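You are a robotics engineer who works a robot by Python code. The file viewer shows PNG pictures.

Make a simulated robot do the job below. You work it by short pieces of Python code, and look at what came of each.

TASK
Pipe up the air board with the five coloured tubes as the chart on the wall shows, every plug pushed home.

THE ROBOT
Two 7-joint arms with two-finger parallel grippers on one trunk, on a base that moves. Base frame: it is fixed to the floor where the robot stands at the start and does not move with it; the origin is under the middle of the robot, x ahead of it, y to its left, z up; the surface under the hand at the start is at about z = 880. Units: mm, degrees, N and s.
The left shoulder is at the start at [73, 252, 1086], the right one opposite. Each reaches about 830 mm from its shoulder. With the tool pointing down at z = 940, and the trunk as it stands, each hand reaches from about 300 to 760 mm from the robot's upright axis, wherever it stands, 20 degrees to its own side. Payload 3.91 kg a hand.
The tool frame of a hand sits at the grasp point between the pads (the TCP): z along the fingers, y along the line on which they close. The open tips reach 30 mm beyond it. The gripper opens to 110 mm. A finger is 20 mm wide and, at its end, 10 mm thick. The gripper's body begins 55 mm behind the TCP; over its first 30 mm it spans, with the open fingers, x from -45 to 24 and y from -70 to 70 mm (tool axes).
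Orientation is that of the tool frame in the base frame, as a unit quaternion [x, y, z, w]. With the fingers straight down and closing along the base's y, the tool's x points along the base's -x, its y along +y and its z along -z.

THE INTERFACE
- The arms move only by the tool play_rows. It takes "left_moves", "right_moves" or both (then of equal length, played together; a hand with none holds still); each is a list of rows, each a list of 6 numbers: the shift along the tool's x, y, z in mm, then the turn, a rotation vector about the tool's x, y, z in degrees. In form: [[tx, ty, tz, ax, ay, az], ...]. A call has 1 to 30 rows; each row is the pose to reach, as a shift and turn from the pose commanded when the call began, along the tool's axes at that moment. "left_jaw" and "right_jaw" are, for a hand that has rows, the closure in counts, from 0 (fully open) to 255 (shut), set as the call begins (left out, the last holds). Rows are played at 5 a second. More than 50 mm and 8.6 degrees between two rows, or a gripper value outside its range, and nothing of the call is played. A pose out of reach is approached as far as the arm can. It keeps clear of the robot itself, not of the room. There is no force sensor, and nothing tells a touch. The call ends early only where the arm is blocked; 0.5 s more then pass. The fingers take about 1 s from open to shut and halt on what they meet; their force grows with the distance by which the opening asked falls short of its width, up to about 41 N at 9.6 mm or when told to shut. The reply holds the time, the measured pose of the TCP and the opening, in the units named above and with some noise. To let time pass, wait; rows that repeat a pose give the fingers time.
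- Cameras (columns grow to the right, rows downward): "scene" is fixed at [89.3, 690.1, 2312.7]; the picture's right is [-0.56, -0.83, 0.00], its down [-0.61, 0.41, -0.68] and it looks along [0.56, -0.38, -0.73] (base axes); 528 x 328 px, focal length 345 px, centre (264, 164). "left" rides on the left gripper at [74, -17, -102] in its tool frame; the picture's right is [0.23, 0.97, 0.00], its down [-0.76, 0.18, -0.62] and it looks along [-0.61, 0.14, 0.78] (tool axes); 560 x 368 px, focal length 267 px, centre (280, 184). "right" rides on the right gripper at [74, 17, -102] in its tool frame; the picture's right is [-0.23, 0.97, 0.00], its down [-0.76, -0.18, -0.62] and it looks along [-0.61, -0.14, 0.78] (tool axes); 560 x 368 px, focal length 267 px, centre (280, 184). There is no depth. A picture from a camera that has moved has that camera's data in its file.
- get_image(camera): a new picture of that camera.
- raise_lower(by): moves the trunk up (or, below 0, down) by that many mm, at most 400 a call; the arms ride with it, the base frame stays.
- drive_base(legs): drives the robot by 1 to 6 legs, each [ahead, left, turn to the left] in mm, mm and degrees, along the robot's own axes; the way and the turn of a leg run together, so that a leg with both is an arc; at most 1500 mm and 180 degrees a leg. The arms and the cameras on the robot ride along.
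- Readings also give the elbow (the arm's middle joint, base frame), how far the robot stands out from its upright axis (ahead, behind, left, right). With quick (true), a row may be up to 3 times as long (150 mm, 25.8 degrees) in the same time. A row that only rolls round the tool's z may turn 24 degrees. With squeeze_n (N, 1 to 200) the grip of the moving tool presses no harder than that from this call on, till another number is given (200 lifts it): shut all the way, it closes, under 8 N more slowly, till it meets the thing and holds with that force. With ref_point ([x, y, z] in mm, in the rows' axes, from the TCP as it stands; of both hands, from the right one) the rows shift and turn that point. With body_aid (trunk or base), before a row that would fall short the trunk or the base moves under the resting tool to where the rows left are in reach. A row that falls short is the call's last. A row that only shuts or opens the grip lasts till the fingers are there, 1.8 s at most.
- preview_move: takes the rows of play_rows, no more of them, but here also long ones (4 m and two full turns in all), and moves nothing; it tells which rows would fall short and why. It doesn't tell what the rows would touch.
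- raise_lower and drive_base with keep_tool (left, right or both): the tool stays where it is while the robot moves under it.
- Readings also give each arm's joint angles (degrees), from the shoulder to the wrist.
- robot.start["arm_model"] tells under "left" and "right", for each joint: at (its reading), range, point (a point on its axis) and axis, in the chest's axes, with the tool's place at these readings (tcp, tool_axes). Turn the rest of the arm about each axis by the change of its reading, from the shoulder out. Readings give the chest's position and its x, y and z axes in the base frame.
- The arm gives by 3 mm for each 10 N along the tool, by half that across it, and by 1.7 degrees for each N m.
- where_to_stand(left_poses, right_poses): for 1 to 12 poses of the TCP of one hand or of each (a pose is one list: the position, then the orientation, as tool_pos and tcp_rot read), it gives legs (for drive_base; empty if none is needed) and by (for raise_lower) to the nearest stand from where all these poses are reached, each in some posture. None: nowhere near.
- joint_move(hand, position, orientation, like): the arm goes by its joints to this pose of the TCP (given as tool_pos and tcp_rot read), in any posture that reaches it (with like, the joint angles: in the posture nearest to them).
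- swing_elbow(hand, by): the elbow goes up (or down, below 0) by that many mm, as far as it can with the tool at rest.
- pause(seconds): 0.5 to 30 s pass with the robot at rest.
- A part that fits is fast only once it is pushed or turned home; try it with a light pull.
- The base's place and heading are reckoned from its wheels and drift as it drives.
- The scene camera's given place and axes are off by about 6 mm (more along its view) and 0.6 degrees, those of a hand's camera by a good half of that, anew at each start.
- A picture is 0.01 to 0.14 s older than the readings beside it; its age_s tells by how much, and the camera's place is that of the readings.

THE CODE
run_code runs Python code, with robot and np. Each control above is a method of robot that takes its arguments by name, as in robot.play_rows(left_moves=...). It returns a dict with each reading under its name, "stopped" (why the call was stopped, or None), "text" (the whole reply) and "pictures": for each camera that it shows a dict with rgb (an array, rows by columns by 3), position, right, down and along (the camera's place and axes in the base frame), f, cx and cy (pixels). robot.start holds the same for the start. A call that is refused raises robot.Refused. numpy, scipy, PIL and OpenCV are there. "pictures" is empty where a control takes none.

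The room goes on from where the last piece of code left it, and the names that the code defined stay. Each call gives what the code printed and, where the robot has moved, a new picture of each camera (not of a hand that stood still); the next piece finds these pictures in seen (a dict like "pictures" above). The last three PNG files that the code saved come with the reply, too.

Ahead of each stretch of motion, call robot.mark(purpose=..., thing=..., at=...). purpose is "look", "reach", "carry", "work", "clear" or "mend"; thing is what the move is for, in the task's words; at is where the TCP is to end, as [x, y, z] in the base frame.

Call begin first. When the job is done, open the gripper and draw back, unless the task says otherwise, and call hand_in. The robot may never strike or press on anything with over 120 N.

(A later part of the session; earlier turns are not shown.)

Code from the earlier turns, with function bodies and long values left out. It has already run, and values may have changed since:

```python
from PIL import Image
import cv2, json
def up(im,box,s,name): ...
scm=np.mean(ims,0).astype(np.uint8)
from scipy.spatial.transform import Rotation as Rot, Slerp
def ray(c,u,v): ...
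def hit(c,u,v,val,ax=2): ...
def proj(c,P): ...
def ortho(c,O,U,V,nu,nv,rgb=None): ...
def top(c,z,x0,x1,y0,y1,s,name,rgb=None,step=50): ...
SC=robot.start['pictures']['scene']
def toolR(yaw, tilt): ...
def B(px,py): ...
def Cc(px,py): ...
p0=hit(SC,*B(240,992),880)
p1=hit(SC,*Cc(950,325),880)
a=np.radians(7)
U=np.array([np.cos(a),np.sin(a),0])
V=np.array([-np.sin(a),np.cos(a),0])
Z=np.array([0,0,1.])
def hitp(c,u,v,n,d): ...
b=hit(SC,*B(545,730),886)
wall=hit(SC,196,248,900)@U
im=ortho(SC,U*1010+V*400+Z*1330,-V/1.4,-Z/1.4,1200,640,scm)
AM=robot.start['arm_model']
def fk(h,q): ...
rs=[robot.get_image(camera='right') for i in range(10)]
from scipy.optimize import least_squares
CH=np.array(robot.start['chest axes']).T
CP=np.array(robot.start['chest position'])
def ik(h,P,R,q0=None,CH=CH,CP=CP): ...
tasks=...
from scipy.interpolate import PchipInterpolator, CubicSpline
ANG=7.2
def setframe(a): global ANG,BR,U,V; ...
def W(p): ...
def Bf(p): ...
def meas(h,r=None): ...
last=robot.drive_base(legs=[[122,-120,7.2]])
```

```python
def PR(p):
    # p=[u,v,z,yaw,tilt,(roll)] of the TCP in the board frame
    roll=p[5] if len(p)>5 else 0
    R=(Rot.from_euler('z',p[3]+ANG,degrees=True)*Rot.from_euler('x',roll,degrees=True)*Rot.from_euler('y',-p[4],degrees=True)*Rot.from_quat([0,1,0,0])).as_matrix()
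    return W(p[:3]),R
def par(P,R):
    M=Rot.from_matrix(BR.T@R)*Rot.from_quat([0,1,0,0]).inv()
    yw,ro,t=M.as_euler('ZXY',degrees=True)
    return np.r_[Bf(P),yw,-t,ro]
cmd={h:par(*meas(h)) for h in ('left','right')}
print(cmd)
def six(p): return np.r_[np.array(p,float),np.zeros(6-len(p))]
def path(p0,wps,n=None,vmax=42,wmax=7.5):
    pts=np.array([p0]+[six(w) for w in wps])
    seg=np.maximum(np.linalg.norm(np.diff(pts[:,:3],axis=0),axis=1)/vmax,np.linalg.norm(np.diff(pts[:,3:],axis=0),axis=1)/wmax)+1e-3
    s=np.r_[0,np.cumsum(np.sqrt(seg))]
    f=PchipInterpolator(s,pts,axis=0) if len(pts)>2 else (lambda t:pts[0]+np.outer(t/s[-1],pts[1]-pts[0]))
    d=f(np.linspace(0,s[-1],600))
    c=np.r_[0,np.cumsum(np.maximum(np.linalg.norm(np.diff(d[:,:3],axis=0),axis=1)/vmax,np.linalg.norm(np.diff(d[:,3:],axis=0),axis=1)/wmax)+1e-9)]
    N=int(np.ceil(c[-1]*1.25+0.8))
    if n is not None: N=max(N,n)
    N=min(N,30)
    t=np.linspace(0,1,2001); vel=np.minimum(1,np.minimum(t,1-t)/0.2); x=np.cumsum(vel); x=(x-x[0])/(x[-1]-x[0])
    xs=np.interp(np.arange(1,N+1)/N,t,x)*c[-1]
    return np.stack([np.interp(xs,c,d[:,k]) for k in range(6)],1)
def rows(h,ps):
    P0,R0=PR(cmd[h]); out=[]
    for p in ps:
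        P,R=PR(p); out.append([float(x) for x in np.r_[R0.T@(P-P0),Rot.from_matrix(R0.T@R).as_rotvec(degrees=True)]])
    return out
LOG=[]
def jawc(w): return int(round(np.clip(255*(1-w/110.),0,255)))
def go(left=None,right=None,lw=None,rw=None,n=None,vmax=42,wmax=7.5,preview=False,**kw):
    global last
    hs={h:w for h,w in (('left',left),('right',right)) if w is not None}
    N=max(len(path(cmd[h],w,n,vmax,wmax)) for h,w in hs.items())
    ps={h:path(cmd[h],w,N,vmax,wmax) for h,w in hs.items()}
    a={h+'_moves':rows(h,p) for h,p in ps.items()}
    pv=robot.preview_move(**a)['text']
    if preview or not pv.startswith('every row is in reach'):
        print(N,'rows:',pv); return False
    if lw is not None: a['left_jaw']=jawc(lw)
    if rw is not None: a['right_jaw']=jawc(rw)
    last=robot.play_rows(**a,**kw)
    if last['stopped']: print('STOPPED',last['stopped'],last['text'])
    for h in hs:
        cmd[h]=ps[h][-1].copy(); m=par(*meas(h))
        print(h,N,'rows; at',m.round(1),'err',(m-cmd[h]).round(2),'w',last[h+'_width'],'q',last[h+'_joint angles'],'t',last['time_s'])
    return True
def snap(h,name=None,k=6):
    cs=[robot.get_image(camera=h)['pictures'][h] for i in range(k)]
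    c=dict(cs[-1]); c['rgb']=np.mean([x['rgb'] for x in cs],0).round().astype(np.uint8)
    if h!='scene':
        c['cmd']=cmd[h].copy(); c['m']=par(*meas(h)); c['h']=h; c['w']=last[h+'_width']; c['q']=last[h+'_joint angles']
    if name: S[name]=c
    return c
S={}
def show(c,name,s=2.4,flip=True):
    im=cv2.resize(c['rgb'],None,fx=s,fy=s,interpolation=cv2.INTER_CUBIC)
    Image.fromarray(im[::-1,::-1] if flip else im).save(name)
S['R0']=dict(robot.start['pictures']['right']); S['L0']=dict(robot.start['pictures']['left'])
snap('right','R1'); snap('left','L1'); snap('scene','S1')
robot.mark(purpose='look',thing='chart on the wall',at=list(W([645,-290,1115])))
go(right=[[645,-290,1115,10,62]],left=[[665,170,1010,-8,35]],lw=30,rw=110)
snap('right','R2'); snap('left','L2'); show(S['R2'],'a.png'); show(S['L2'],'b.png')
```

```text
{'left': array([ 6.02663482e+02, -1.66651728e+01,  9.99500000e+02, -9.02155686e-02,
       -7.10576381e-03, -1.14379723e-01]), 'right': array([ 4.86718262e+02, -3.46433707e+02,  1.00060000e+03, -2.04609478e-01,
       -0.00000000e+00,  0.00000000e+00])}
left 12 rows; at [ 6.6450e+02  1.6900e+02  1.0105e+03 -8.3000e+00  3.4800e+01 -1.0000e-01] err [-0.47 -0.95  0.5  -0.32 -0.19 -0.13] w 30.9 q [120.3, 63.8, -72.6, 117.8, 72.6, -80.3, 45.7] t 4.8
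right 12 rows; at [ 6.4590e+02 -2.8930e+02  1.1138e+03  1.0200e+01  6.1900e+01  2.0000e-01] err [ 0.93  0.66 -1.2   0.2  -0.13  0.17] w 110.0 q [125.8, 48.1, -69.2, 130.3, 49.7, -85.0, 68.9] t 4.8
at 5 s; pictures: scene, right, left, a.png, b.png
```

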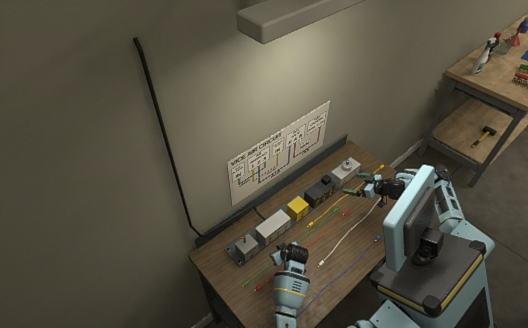

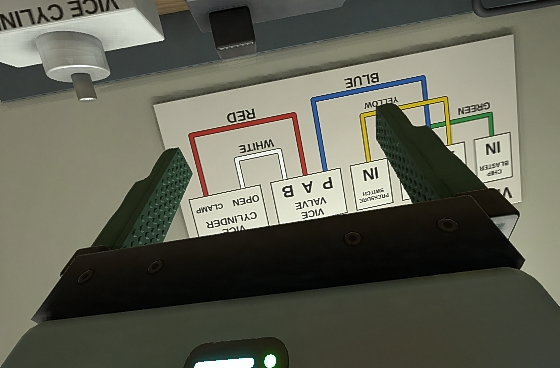

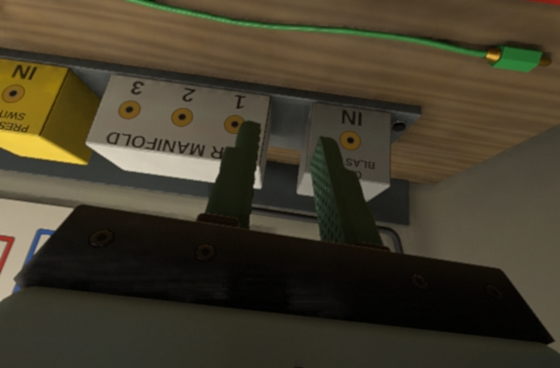

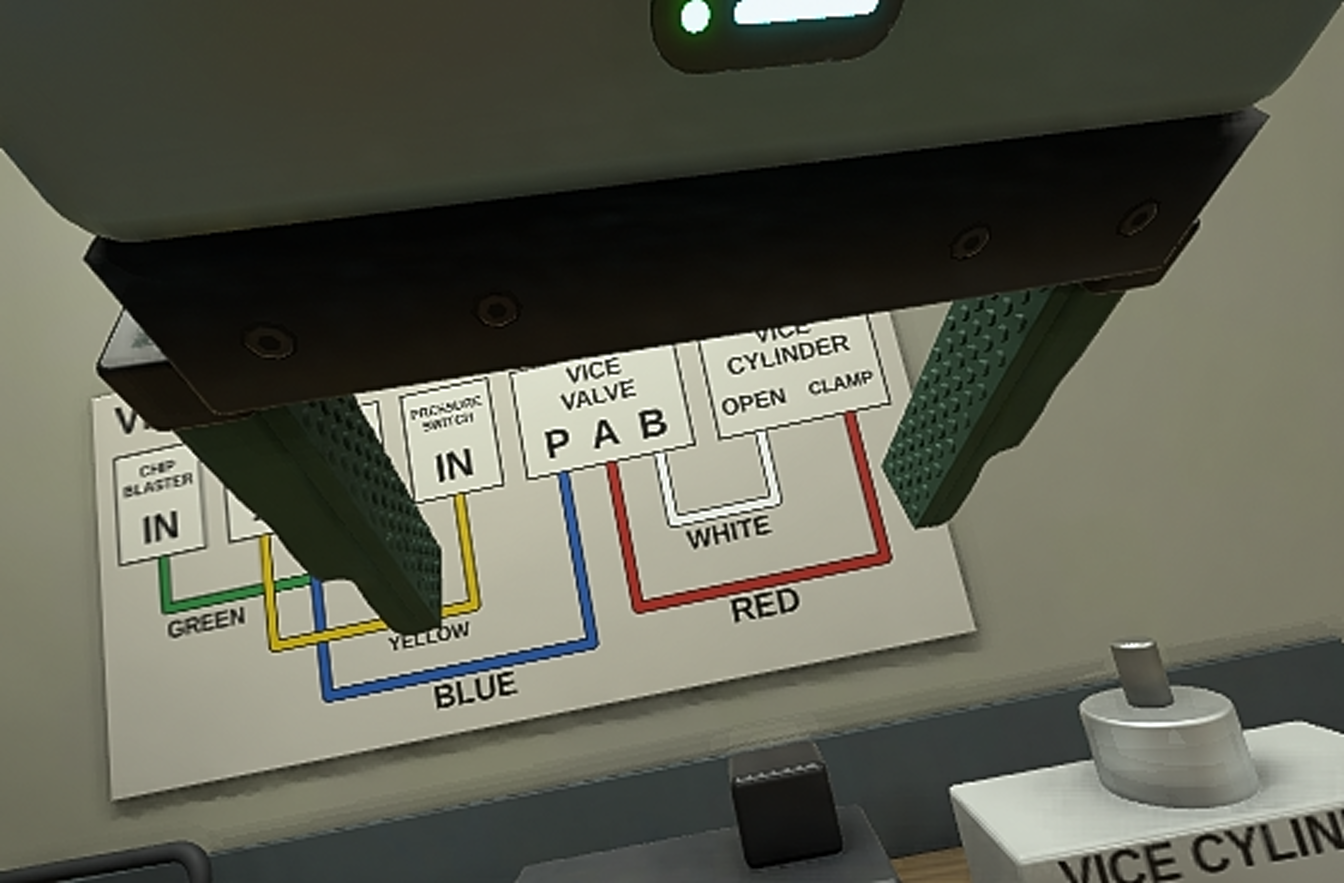

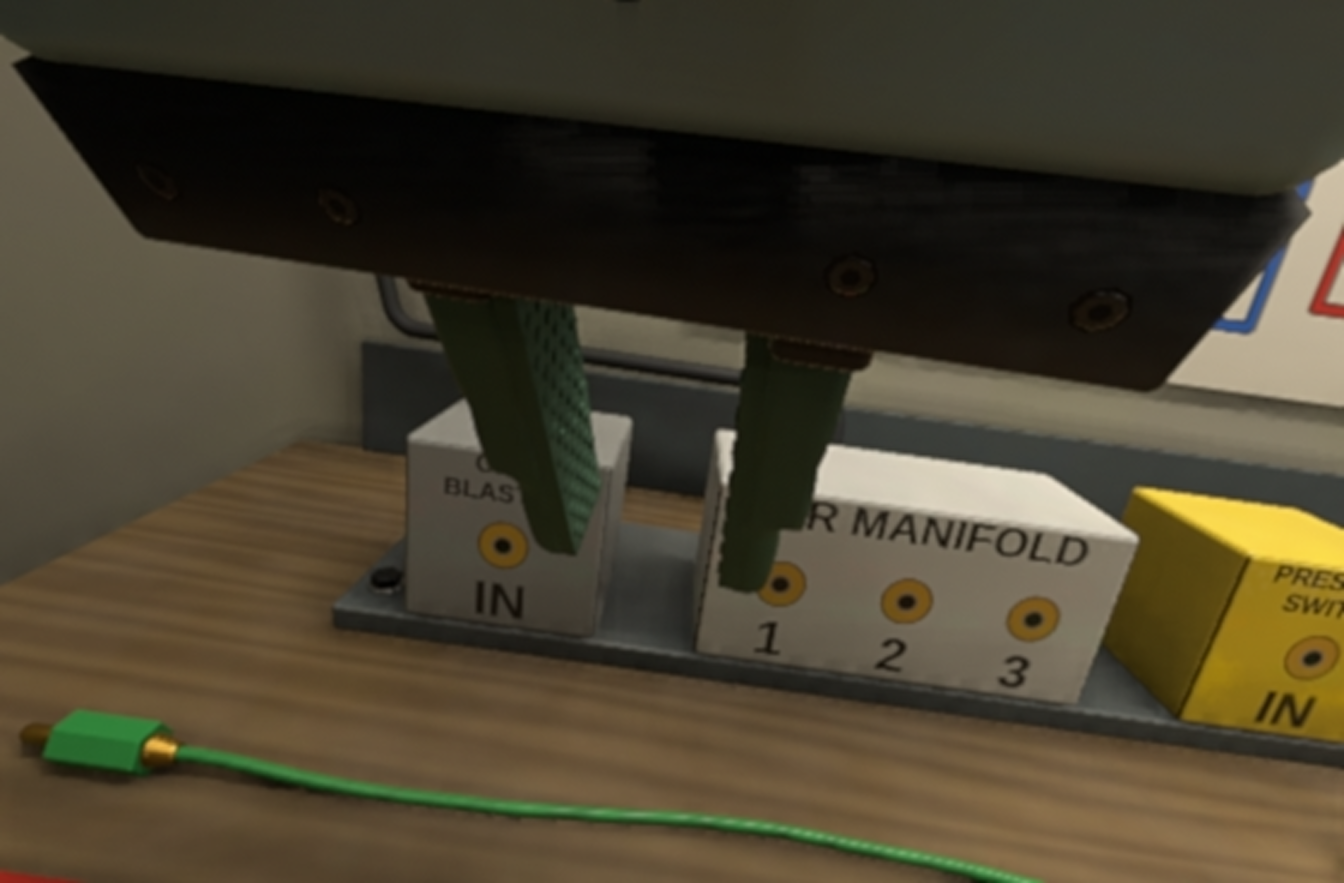

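```python
np.set_printoptions(suppress=True,linewidth=160)
robot.mark(purpose='reach',thing='red tube',at=list(W([675,-325,1000])))
go(right=[[675,-325,1000,0,33]],rw=30)
snap('right','R3'); show(S['R3'],'a.png')
up(S['L2']['rgb'],(480,30,560,90),12,'b.png')
up(S['R1']['rgb'],(310,0,400,55),12,'c.png')
```

```text
right 6 rows; at [ 674.7 -324.2  999.8   -0.1   32.8    0.1] err [-0.32  0.78 -0.2  -0.12 -0.16  0.07] w 30.0 q [119.3, 44.8, -73.6, 114.8, 64.5, -91.7, 66.1] t 6.5
at 6 s; pictures: scene, right, a.png, b.png, c.png
```

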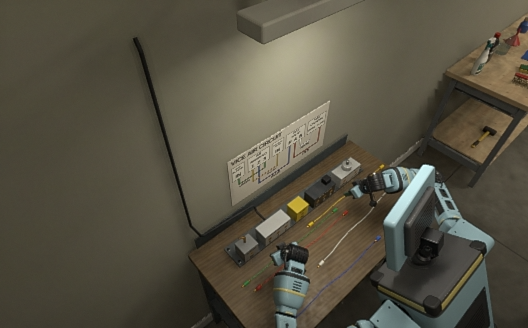

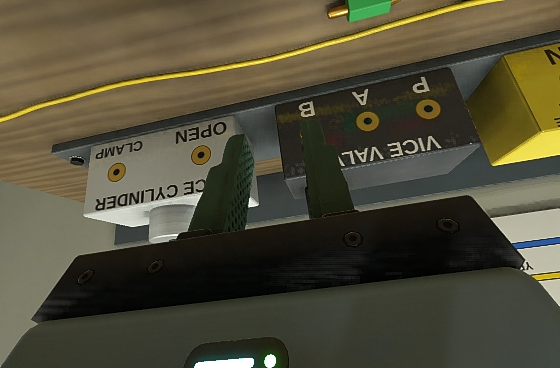

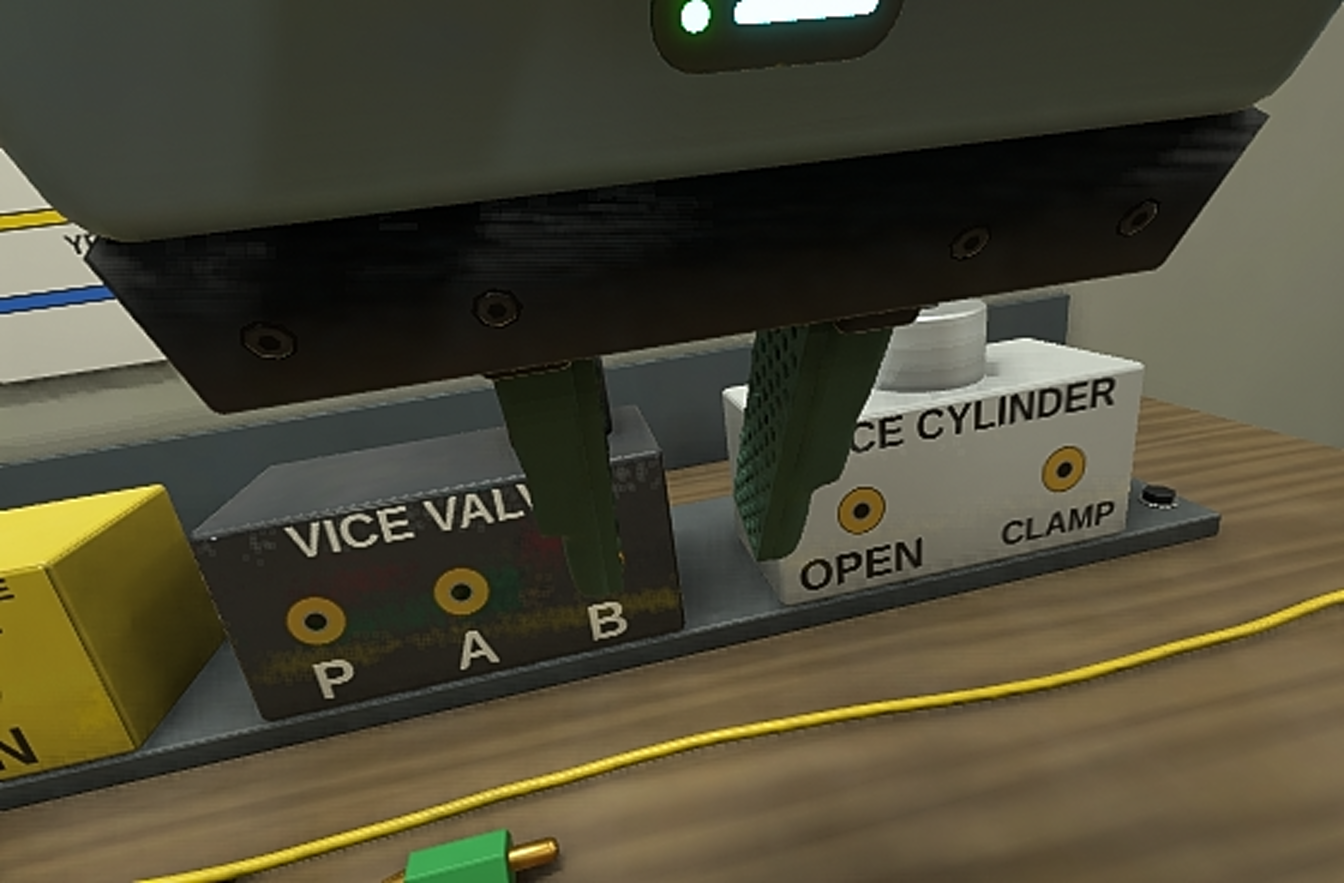

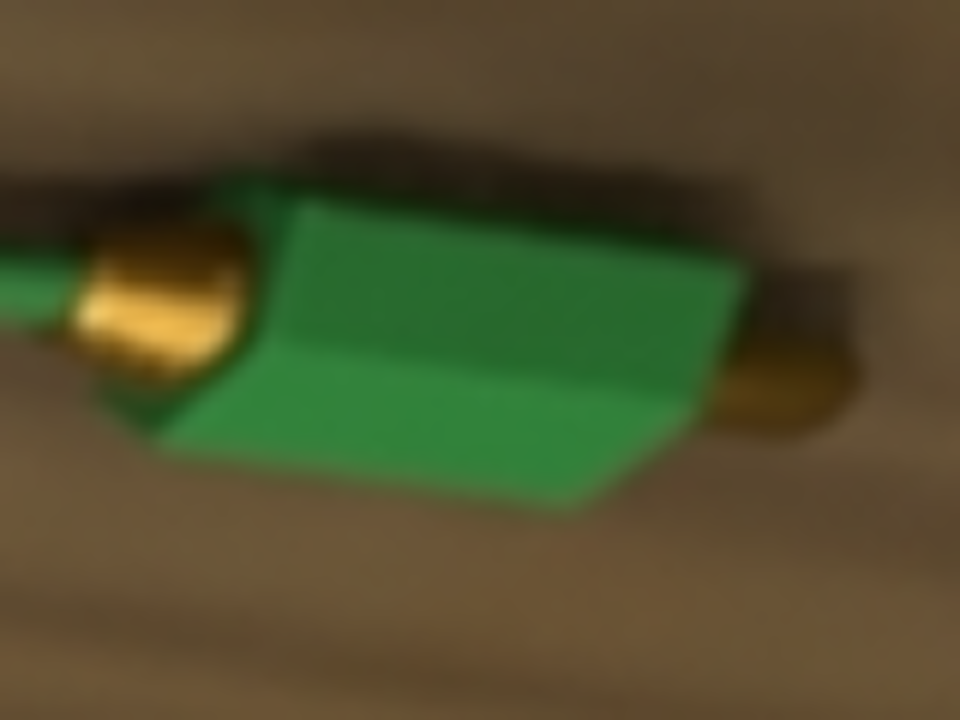

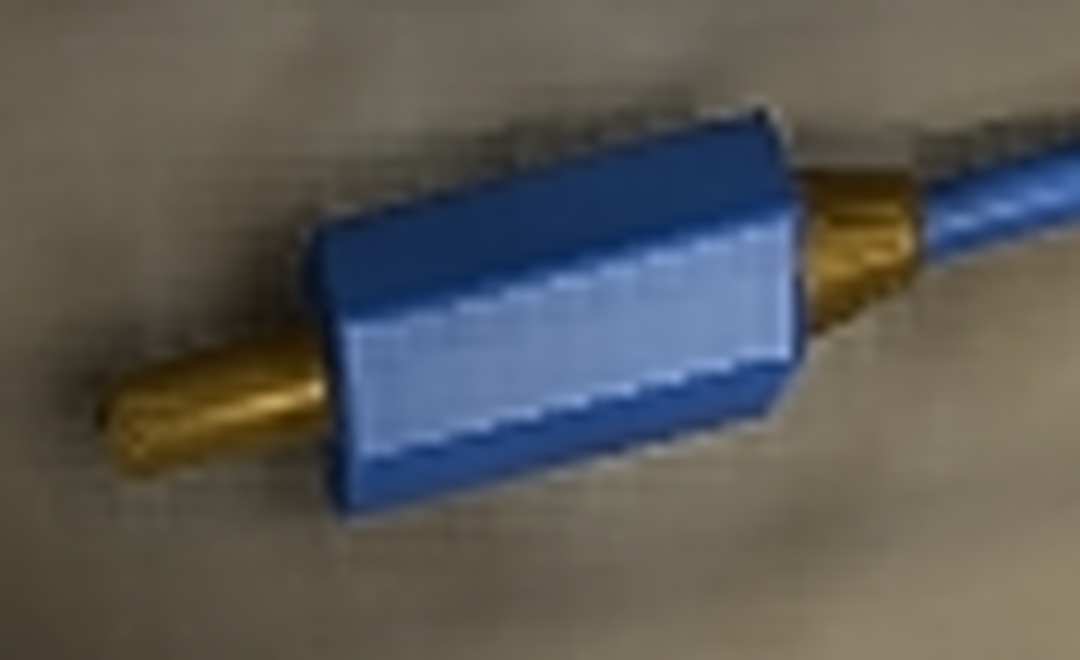

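```python
def tiles(items,name,half=20,s=12,cols=4,gamma=0.7,marks=None):
    ts=[]
    for k,(c,(x,y)) in enumerate(items):
        x0=int(round(x))-half; y0=int(round(y))-half
        im=cv2.copyMakeBorder(c['rgb'],100,100,100,100,cv2.BORDER_CONSTANT)[y0+100:y0+100+2*half,x0+100:x0+100+2*half]
        im=(255*(im/255.)**gamma).astype(np.uint8)
        t=cv2.resize(im,None,fx=s,fy=s,interpolation=cv2.INTER_CUBIC)
        for xx in range(x0,x0+2*half+1):
            if xx%10==0: cv2.line(t,((xx-x0)*s,0),((xx-x0)*s,8),(0,255,255)); cv2.putText(t,str(xx),((xx-x0)*s-12,20),0,0.4,(0,255,255))
        for yy in range(y0,y0+2*half+1):
            if yy%10==0: cv2.line(t,(0,(yy-y0)*s),(8,(yy-y0)*s),(0,255,255)); cv2.putText(t,str(yy),(10,(yy-y0)*s+4),0,0.4,(0,255,255))
        if marks is not None:
            for m in marks[k]:
                m=np.array(m,float)
                if m.ndim==1: cv2.drawMarker(t,(int((m[0]-x0)*s),int((m[1]-y0)*s)),(255,0,255),0,7)
                else: cv2.polylines(t,[((m-[x0,y0])*s).astype(np.int32)],False,(255,0,255),1)
        t[-1,:]=255;t[:,-1]=255; ts.append(t)
    while len(ts)%cols: ts.append(np.zeros_like(ts[0]))
    Image.fromarray(np.vstack([np.hstack(ts[i:i+cols]) for i in range(0,len(ts),cols)])).save(name)
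# nominal camera in the tool frame
def camtool(c,P,R):
    return R.T@(np.array(c['position'])-P),R.T@np.array([c['right'],c['down'],c['along']]).T
NOM={}
for h,sg in (('left',-1),('right',1)):
    l=[camtool(robot.start['pictures'][h],*meas(h,robot.start))]+[camtool(S[k],*PR(S[k]['m'])) for k in S if S[k].get('h')==h]
    print(h,np.array([x[0] for x in l]).round(2)); 
    NOM[h]=(np.mean([x[0] for x in l],0),Rot.from_matrix([x[1] for x in l]).mean().as_matrix()); print(NOM[h])
def ptool(ext,X):
    Y=(np.asarray(X,float)-ext[0])@ext[1]; return np.stack([280+267.2*Y[...,0]/Y[...,2],184+267.2*Y[...,1]/Y[...,2]],-1)
def fing(w,sg): return np.array([[10,sg*w/2,-30],[10,sg*w/2,30],[-10,sg*w/2,30],[-10,sg*w/2,-30]])
for h,ks,nm in (('right',('R2','R3'),'a.png'),('left',('L1','L2'),'b.png')):
    it=[];mk=[]
    for k in ks:
        for sg in (-1,1):
            f=ptool(NOM[h],fing(S[k]['w'],sg)); it.append((S[k],f[1:3].mean(0)+[0,6])); mk.append([f])
    tiles(it,nm,half=25,s=11,cols=2,marks=mk,gamma=0.55)
```

```text
left [[  73.4   -16.3  -101.6 ]
 [  75.73  -16.66 -102.16]
 [  73.5   -16.03 -103.3 ]]
(array([  74.21047037,  -16.33113418, -102.35137749]), array([[ 0.22797469, -0.76162531, -0.60659248],
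       [ 0.9736658 ,  0.1773263 ,  0.14328394],
       [-0.00156388, -0.62328346,  0.78199442]]))
right [[  73.3    16.8  -102.5 ]
 [  73.59   16.08 -100.7 ]
 [  74.03   17.42 -100.62]
 [  71.2    18.75 -101.51]]
(array([  73.02832954,   17.26179112, -101.33321234]), array([[-0.22738885, -0.76126089, -0.60726944],
       [ 0.97380398, -0.17754699, -0.14206641],
       [ 0.00033074, -0.62366571,  0.78169109]]))
at 6 s; pictures: a.png, b.png
```

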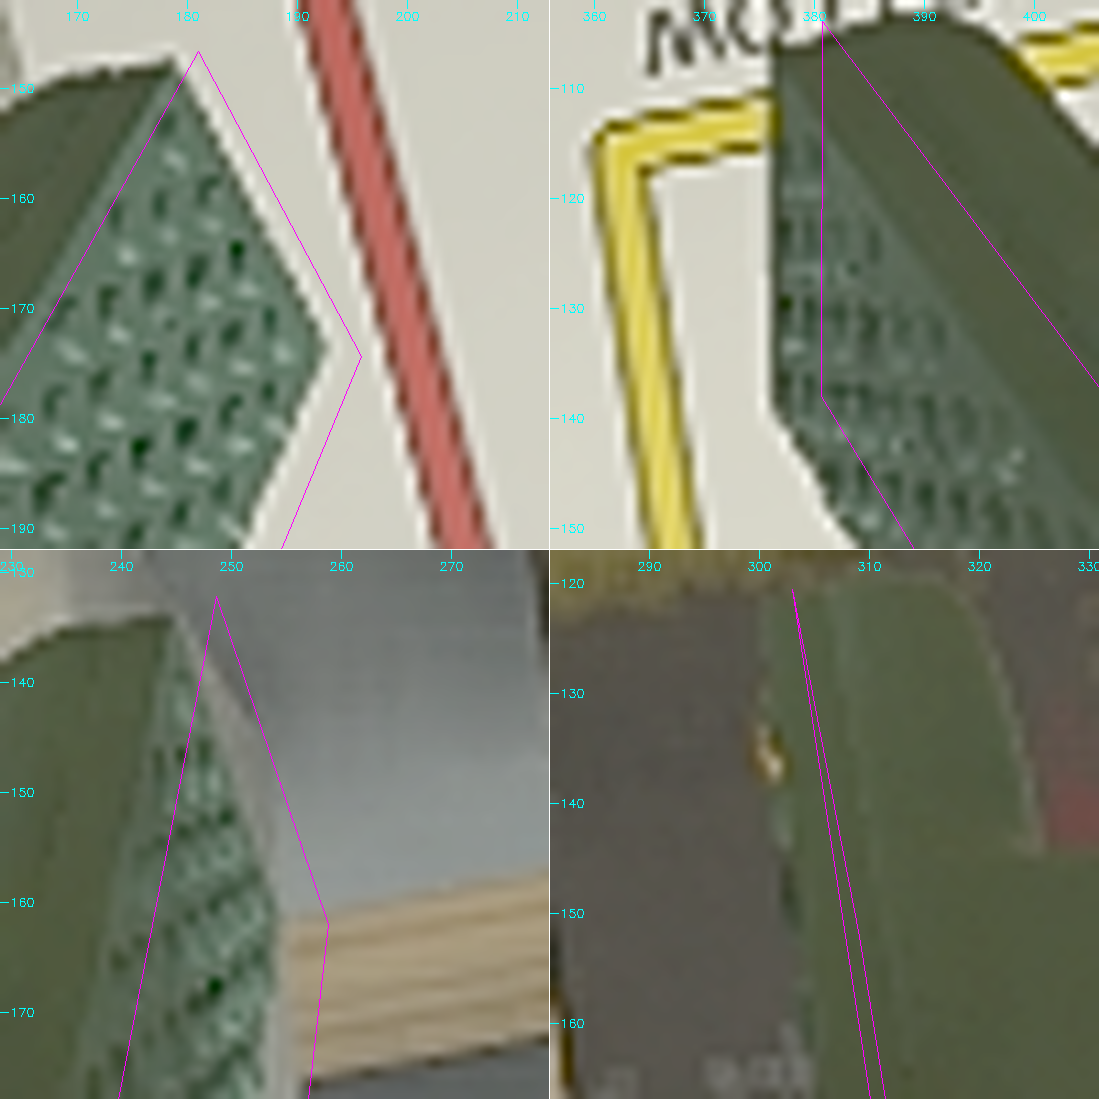

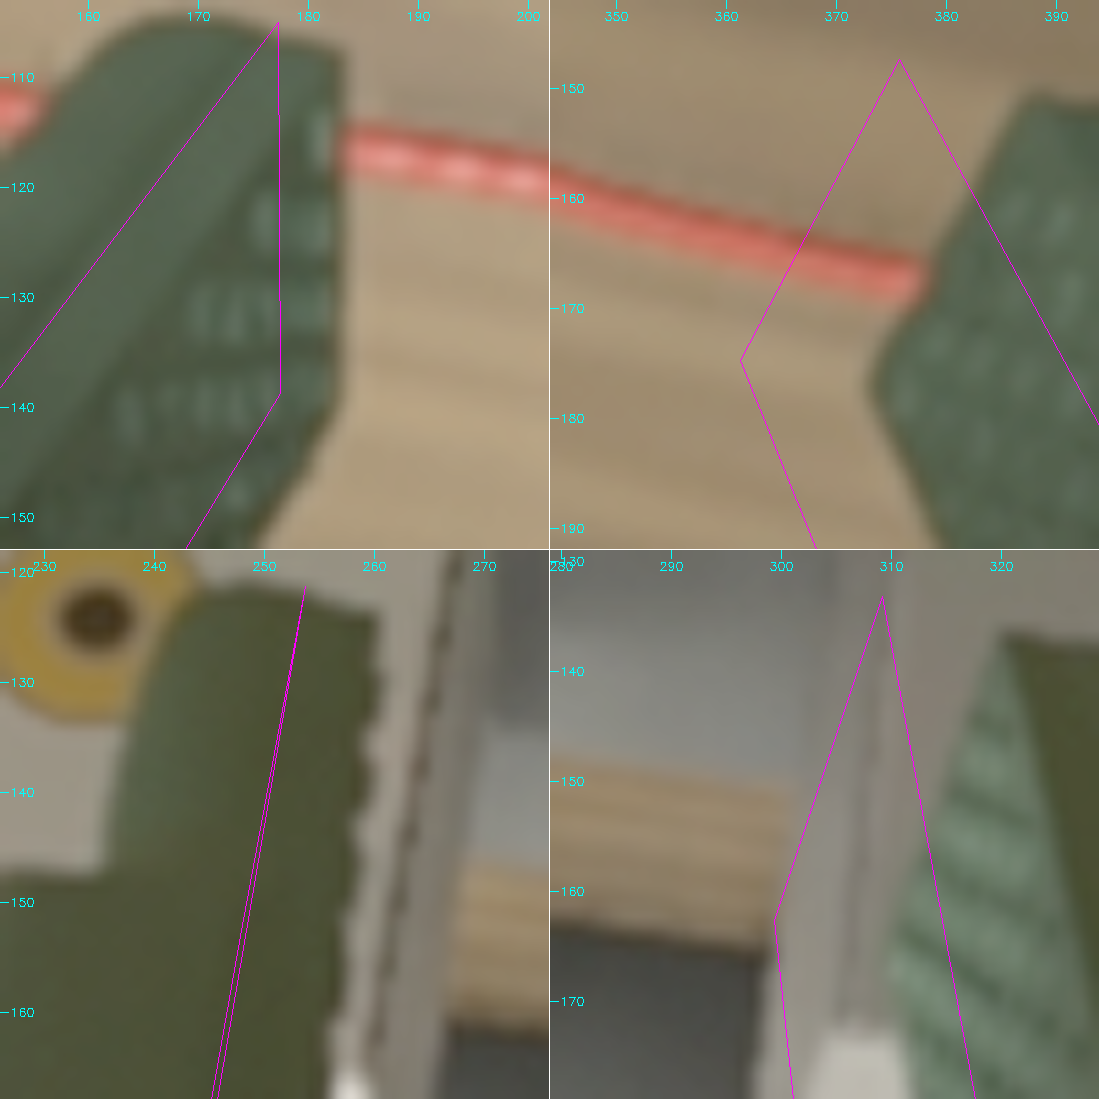

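```python
from scipy.ndimage import map_coordinates, gaussian_filter, label as cclabel
def port_px(c,xy,r=5):
    im=c['rgb'].astype(float)[...,0]; x,y=xy
    x0,y0=int(x),int(y); sub=gaussian_filter(im,1.2)[y0-r:y0+r+1,x0-r:x0+r+1]
    j,i=np.unravel_index(sub.argmin(),sub.shape); x,y=x0-r+i+.5,y0-r+j+.5
    th=np.linspace(0,2*np.pi,36,endpoint=False); rr=np.arange(0,10,0.1)
    for it in range(3):
        pts=[]
        for t in th:
            pr=map_coordinates(im,[y-.5+rr*np.sin(t),x-.5+rr*np.cos(t)],order=1)
            lo=pr[:10].mean(); k=np.argmax(pr>lo+25); hi=pr[k:k+25].max(); k=np.argmax(pr>(lo+hi)/2)
            pts.append([x+rr[k]*np.cos(t),y+rr[k]*np.sin(t)])
        (x,y),ax,_=cv2.fitEllipse(np.array(pts,np.float32))
    return np.array([x,y]),ax
FING={'right':[(110,-1,0,178.7,147.6),(110,-1,1,192.9,173.5),(110,1,0,376.3,106.3),(110,1,1,376.2,139.3),(30,-1,0,244.8,133.8),(30,-1,1,254.2,160.8),(30,1,0,300.3,121.0)],
'left':[(110,-1,0,183.4,107.4),(110,-1,1,183.2,139.8),(110,1,0,387.3,150.3),(110,1,1,372.9,177.0),(30.2,-1,0,260.3,123.7),(30.2,1,0,320.0,136.3),(30.2,1,1,309.7,163.5)]}
OBS={}
for k,d in dict(R3=dict(CLAMP=(117,172),OPEN=(201,155),A=(368,121),P=(428,109)),L2=dict(BL=(350,141),M1=(235,124),M2=(182,117),M3=(129,110),SW=(13,93))).items():
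    OBS[k]={}
    for n,xy in d.items():
        p,ax=port_px(S[k],xy); OBS[k][n]=p; print(k,n,p.round(2),np.round(ax,1),Bf(hitp(S[k],*p,U,778)).round(1))
tiles([(S['R3'],p) for p in [(85.5,276),(155.5,267),(352.5,239),(447.5,226)]]+[(S['L1'],p) for p in [(101,239),(205,252),(419,283),(493,293)]],'a.png',half=15,s=11,gamma=0.45)
tiles([(S['R3'],p) for p in [(84,217),(90,147),(234,116),(275,104),(447,68),(479,143),(52,143),(482,55)]]+[(S['L2'],p) for p in [(390,186),(391,113),(312,103),(270,96),(108,75),(86,143),(421,105),(68,67)]],'b.png',half=12,s=13,gamma=0.7)
```

```text
R3 CLAMP [116.44 172.1 ] [5.5 7.5] [ 778.  -503.6  925.2]
R3 OPEN [201.01 154.99] [6.1 7.4] [ 778.  -411.3  926. ]
R3 A [367.79 121.09] [7.2 8.7] [ 778.  -253.5  927.1]
R3 P [428.39 108.78] [7.3 9.3] [ 778.  -202.8  927.5]
L2 BL [350.51 140.36] [6.  6.8] [778.  234.3 926.6]
L2 M1 [234.77 124.28] [6.1 6.9] [778.  120.2 926.9]
L2 M2 [182.18 116.94] [5.9 7.1] [778.   68.5 927. ]
L2 M3 [129.41 109.61] [5.8 7.3] [778.   16.8 927.1]
L2 SW [13.15 93.47] [5.3 7.6] [778.  -96.7 927.4]
at 6 s; pictures: a.png, b.png
```

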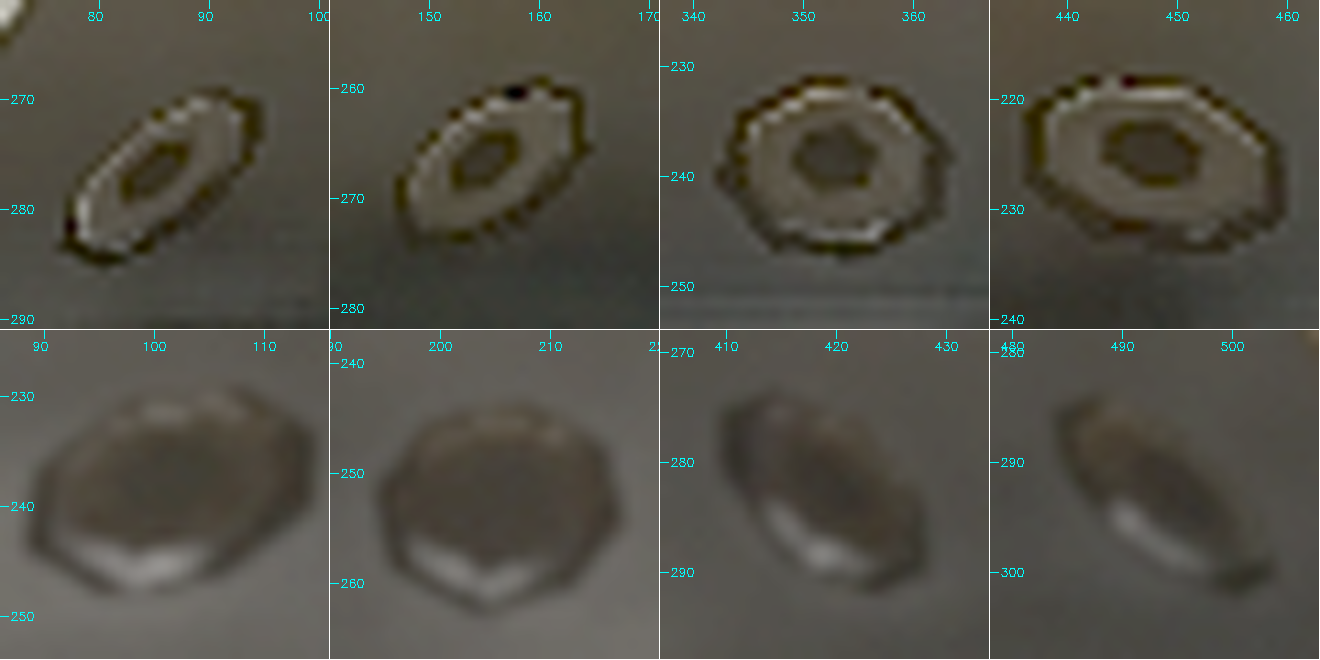

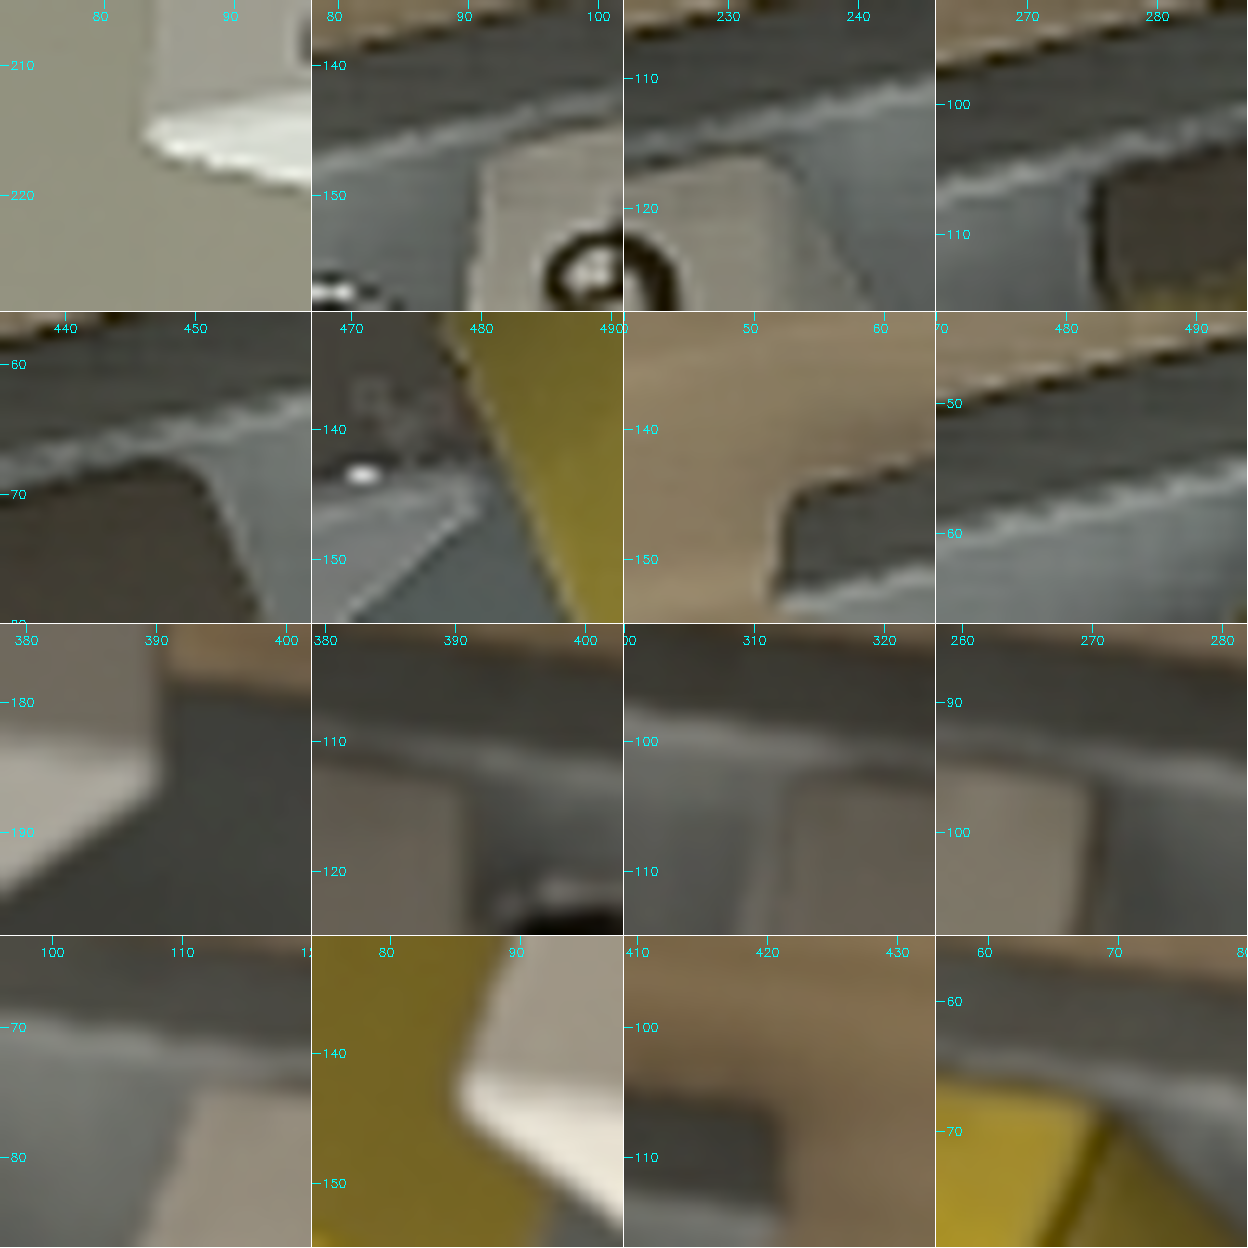

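```python
SCREW={'right':[(85.2,276.6),(154.2,266.5),(352.8,238.3),(447.6,224.9)],'left':[(101.2,238.3),(205.2,252.0),(420.0,281.7),(494.3,292.3)]}
Rn=NOM['right'][1]; M=np.diag([1,-1,1]); Rl=M@NOM['left'][1]@np.diag([-1,1,1]); Rn=Rot.from_matrix([Rn,Rl]).mean().as_matrix()
NOM={'right':(np.array([74,17,-102.]),Rn),'left':(np.array([74,-17,-102.]),M@Rn@np.diag([-1,1,1]))}
PV=dict(BL=234.,M1=120.,M2=68.,M3=17.,SW=-97.,P=-203.,A=-254.,B=-305.,OPEN=-411.,CLAMP=-503.)
PN=list(PV); P00={'left':W([602.7,-16.7,999.5]),'right':W([486.7,-346.4,1000.6])}
def rv(x): return Rot.from_rotvec(x,degrees=True).as_matrix()
def lg(R): return Rot.from_matrix(R).as_rotvec(degrees=True)
PTS={}   # extra named static points: name -> initial board coords
def BA(verbose=True):
    global EXT,PORT,POSE,DOFF,BRD,XP
    ks=[k for k in S if 'h' in S[k]]; ko=[k for k in ks if OBS.get(k)]; pn=list(PTS)
    x0=np.r_[np.zeros(24),[10,-10,30,0],[24,30,55,-65],[778,927,0],[PV[n] for n in PN],np.zeros(6*len(ko)),np.ravel([PTS[n] for n in pn])]
    pre={k:(PR(S[k]['m']),PR(S[k]['cmd']),(lambda c,n:(lambda R:(np.array(c['position'])-R@n[0],R))(Rot.from_matrix(np.array([c['right'],c['down'],c['along']]).T@n[1].T).as_matrix()))(S[k],NOM[S[k]['h']])) for k in ks}
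    def un(x):
        ext={h:(NOM[h][0]+x[6*i:6*i+3],rv(x[6*i+3:6*i+6])@NOM[h][1]) for i,h in enumerate(('left','right'))}
        D={h:(x[12+6*i:15+6*i],rv(x[15+6*i:18+6*i])) for i,h in enumerate(('left','right'))}
        u0,z0,sl=x[32:35]; port={n:W([u0-np.radians(sl)*(x[35+i]+130),x[35+i],z0]) for i,n in enumerate(PN)}
        pose={k:(pre[k][0][0]+x[45+6*i:48+6*i],rv(x[48+6*i:51+6*i])@pre[k][0][1]) for i,k in enumerate(ko)}
        o=45+6*len(ko); xp={n:W(x[o+3*i:o+3*i+3]) for i,n in enumerate(pn)}
        return ext,D,port,pose,xp
    def f(x,det=False):
        ext,D,port,pose,xp=un(x); r=[x[0:3]/3,x[3:6]/.35,x[6:9]/3,x[9:12]/.35,x[12:15]/.7,x[15:18]/.2,x[18:21]/.7,x[21:24]/.2,(x[24:28]-[10,-10,30,0])/.5,(x[35:45]-x0[35:45])/20,[(x[32]-778)/8,(x[42]-2*x[41]+x[40])/.1,(x[38]-2*x[37]+x[36])/.1]]; dd={}
        for h in ext:
            F=np.array(FING[h]); X=np.c_[np.where(F[:,2]==0,x[24],x[25]),F[:,1]*(F[:,0]/2+x[27]),np.full(len(F),x[26])]
            e=ptool(ext[h],X)-F[:,3:]; r.append(e.ravel()/.5); dd['f'+h]=e
            X=np.array([[x[28],y,x[31]] for y in (-x[30],-x[29],x[29],x[30])]); e=ptool(ext[h],X)-SCREW[h]; r.append(e.ravel()/.6); dd['s'+h]=e
        r.append([(x[28]-24)/3])
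        for k in ks:
            h=S[k]['h']; m,cm,cc=pre[k]; cm=(P00[h]+D[h][1]@(cm[0]-P00[h])+D[h][0],D[h][1]@cm[1]); free=not S[k].get('contact')
            if k in pose:
                P,R=pose[k]
                r+=[(P-m[0])/.6,lg(R@m[1].T)/.15,(P-cc[0])/.9,lg(R@cc[1].T)/.2]
                if free: r+=[(P-cm[0])/.5,lg(R@cm[1].T)/.15]
                e=np.array([ptool(ext[h],R.T@((port[n] if n in port else xp[n])-P))-p for n,p in OBS[k].items()]); dd[k]=e
                r.append((e/np.array([.15 if n in port else .5 for n in OBS[k]])[:,None]).ravel())
            elif free: r+=[(m[0]-cm[0])/.8,lg(m[1]@cm[1].T)/.2]
        return dd if det else np.concatenate(r)
    s=least_squares(f,x0,method='lm'); x=s.x
    EXT,DOFF,PORT,POSE,XP=un(x); BRD=x[32:35]; sd=np.sqrt(np.diag(np.linalg.inv(s.jac.T@s.jac)))
    if verbose:
        print('chi2/n',round(2*s.cost/(len(s.fun)-len(x)),2),'extL',x[:6].round(2),'extR',x[6:12].round(2),'sd',sd[6:12].round(2)); print('D',x[12:24].round(2),'fing',x[24:32].round(1))
        print('board',x[32:35].round(2),sd[32:35].round(2),{n:round(x[35+i],1) for i,n in enumerate(PN)}); print({k:round(float(np.abs(v).max()),2) for k,v in f(x,True).items()})
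        for n in XP: print(n,Bf(XP[n]).round(1))
def pose_of(k):
    if k in POSE: return POSE[k]
    c=S[k]; h=c['h']; m=PR(c['m'])
    if c.get('contact'): return m
    cm=PR(c['cmd']); cm=(P00[h]+DOFF[h][1]@(cm[0]-P00[h])+DOFF[h][0],DOFF[h][1]@cm[1])
    return .45*m[0]+.55*cm[0],Rot.from_matrix([m[1],cm[1]]).mean().as_matrix()
def cam(k):
    c=dict(S[k]); P,R=pose_of(k); e=EXT[c['h']]; Rc=R@e[1]
    c.update(position=P+R@e[0],right=Rc[:,0],down=Rc[:,1],along=Rc[:,2]); return c
BA()
for k,p in [('R3',(52.6,145.0)),('L2',(420.8,105.8))]: print(Bf(hit(cam(k),*p,880)))
S1=S['S1']; print(Bf(hit(SC,180+827/5,130+416/5,888)),Bf(hit(SC,180+775/5,130+402/5,888)),Bf(hit(cam('R3'),328,14,888)),Bf(hit(cam('R1'),357,25,888)),Bf(hit(SC,180+991/5,130+542/5,888)))
```

```text
chi2/n 0.61 extL [-1.06 -3.31  2.63  0.12 -0.04  0.24] extR [ 0.77  3.03 -2.59  0.19 -0.03 -0.2 ] sd [0.69 0.38 0.73 0.11 0.24 0.11]
D [-0.25 -0.21  0.33  0.01  0.06 -0.07  0.26  0.49 -0.09  0.04  0.1   0.07] fing [  9.6  -9.6  30.    1.   23.5  25.5  46.2 -63.8]
board [776.71 926.2   -0.08] [6.44 3.58 0.14] {'BL': np.float64(228.2), 'M1': np.float64(115.7), 'M2': np.float64(64.7), 'M3': np.float64(13.6), 'SW': np.float64(-98.7), 'P': np.float64(-200.7), 'A': np.float64(-252.0), 'B': np.float64(-303.3), 'OPEN': np.float64(-411.5), 'CLAMP': np.float64(-504.5)}
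{'fleft': 0.95, 'sleft': 0.37, 'fright': 1.23, 'sright': 0.29, 'L2': 0.03, 'R3': 0.04}
[ 771.14300374 -584.04684963  880.        ]
[772.47840609 295.11944417 880.        ]
[ 653.19243708 -277.51431984  888.        ] [ 698.30107077 -251.27604586  888.        ] [ 693.11999194 -278.73897813  888.        ] [ 453.48872351 -280.75022024  888.        ] [ 459.7211746 -283.2852592  888.       ]
at 6 s; pictures: none, as the robot has not moved
```

```python
robot.mark(purpose='reach',thing='red tube, right plug',at=list(W([649,-274,913])))
go(right=[[649,-276,955,-90,10]],rw=34)
snap('right','R4'); show(S['R4'],'a.png')
```

```text
right 17 rows; at [ 649.  -275.2  953.6  -89.8    9.8   -0.1] err [ 0.02  0.79 -1.4   0.2  -0.17 -0.07] w 33.8 q [127.2, 27.9, -89.2, 92.9, 91.7, -102.3, 154.3] t 10.2
at 10 s; pictures: scene, right, a.png
```

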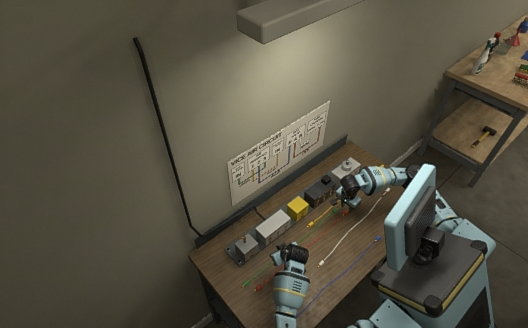

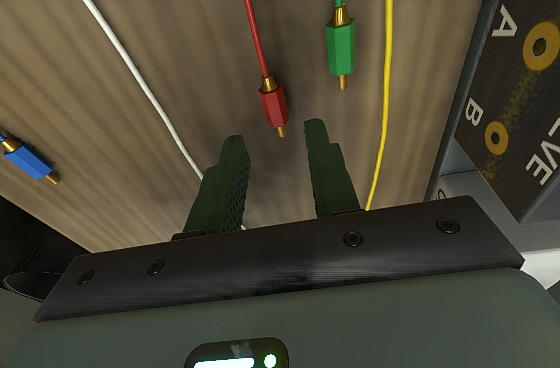

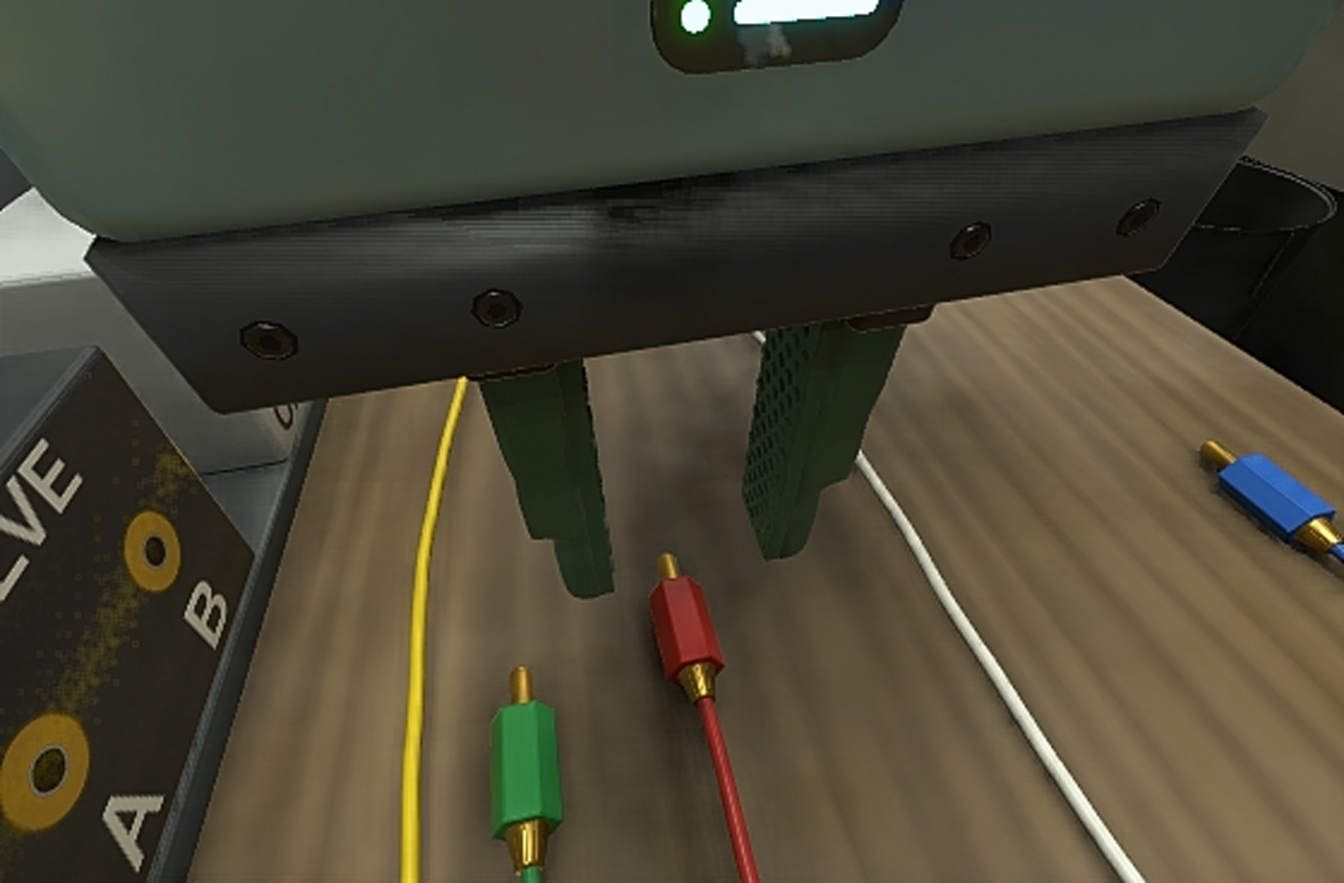

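```python
tiles([(S['R4'],(541,46)),(S['R4'],(496,138)),(S['R4'],(275,106)),(S['R4'],(341,50)),(S['R4'],(30,160)),(S['R3'],(362,10))],'a.png',half=44,s=5,cols=3,gamma=0.8)
tiles([(S['R4'],(541,46)),(S['R4'],(496,138))],'b.png',half=28,s=11,cols=2,gamma=0.7)
def ring_px(c,xy,rmax=30):
    # outer edge of the brass ring, by colour
    im=c['rgb'].astype(float); m=im[...,0]-im[...,2]; x,y=xy; rr=np.arange(3,rmax,0.1); pts=[]
    for t in np.linspace(0,2*np.pi,60,endpoint=False):
        xs,ys=x+rr*np.cos(t),y+rr*np.sin(t); pr=map_coordinates(im[...,0],[ys-.5,xs-.5],order=1); pm=map_coordinates(m,[ys-.5,xs-.5],order=1)
        k=np.argmax(pm); k2=k+np.argmax(pm[k:]<(pm[k]+pm[k:].min())/2)
        if 0<xs[k2]<559: pts.append([xs[k2],ys[k2]])
    return cv2.fitEllipse(np.array(pts,np.float32))
print(ring_px(S['R4'],(540,47)),ring_px(S['R4'],(496,138),22),port_px(S['R4'],(496,138)))
```

```text
((541.8863525390625, 46.175235748291016), (36.23347473144531, 51.760047912597656), 22.582422256469727) ((496.59423828125, 138.04202270507812), (23.736339569091797, 34.208892822265625), 172.31515502929688) (array([495.30041504, 138.19473267]), (8.730321884155273, 12.783784866333008))
at 10 s; pictures: a.png, b.png
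```

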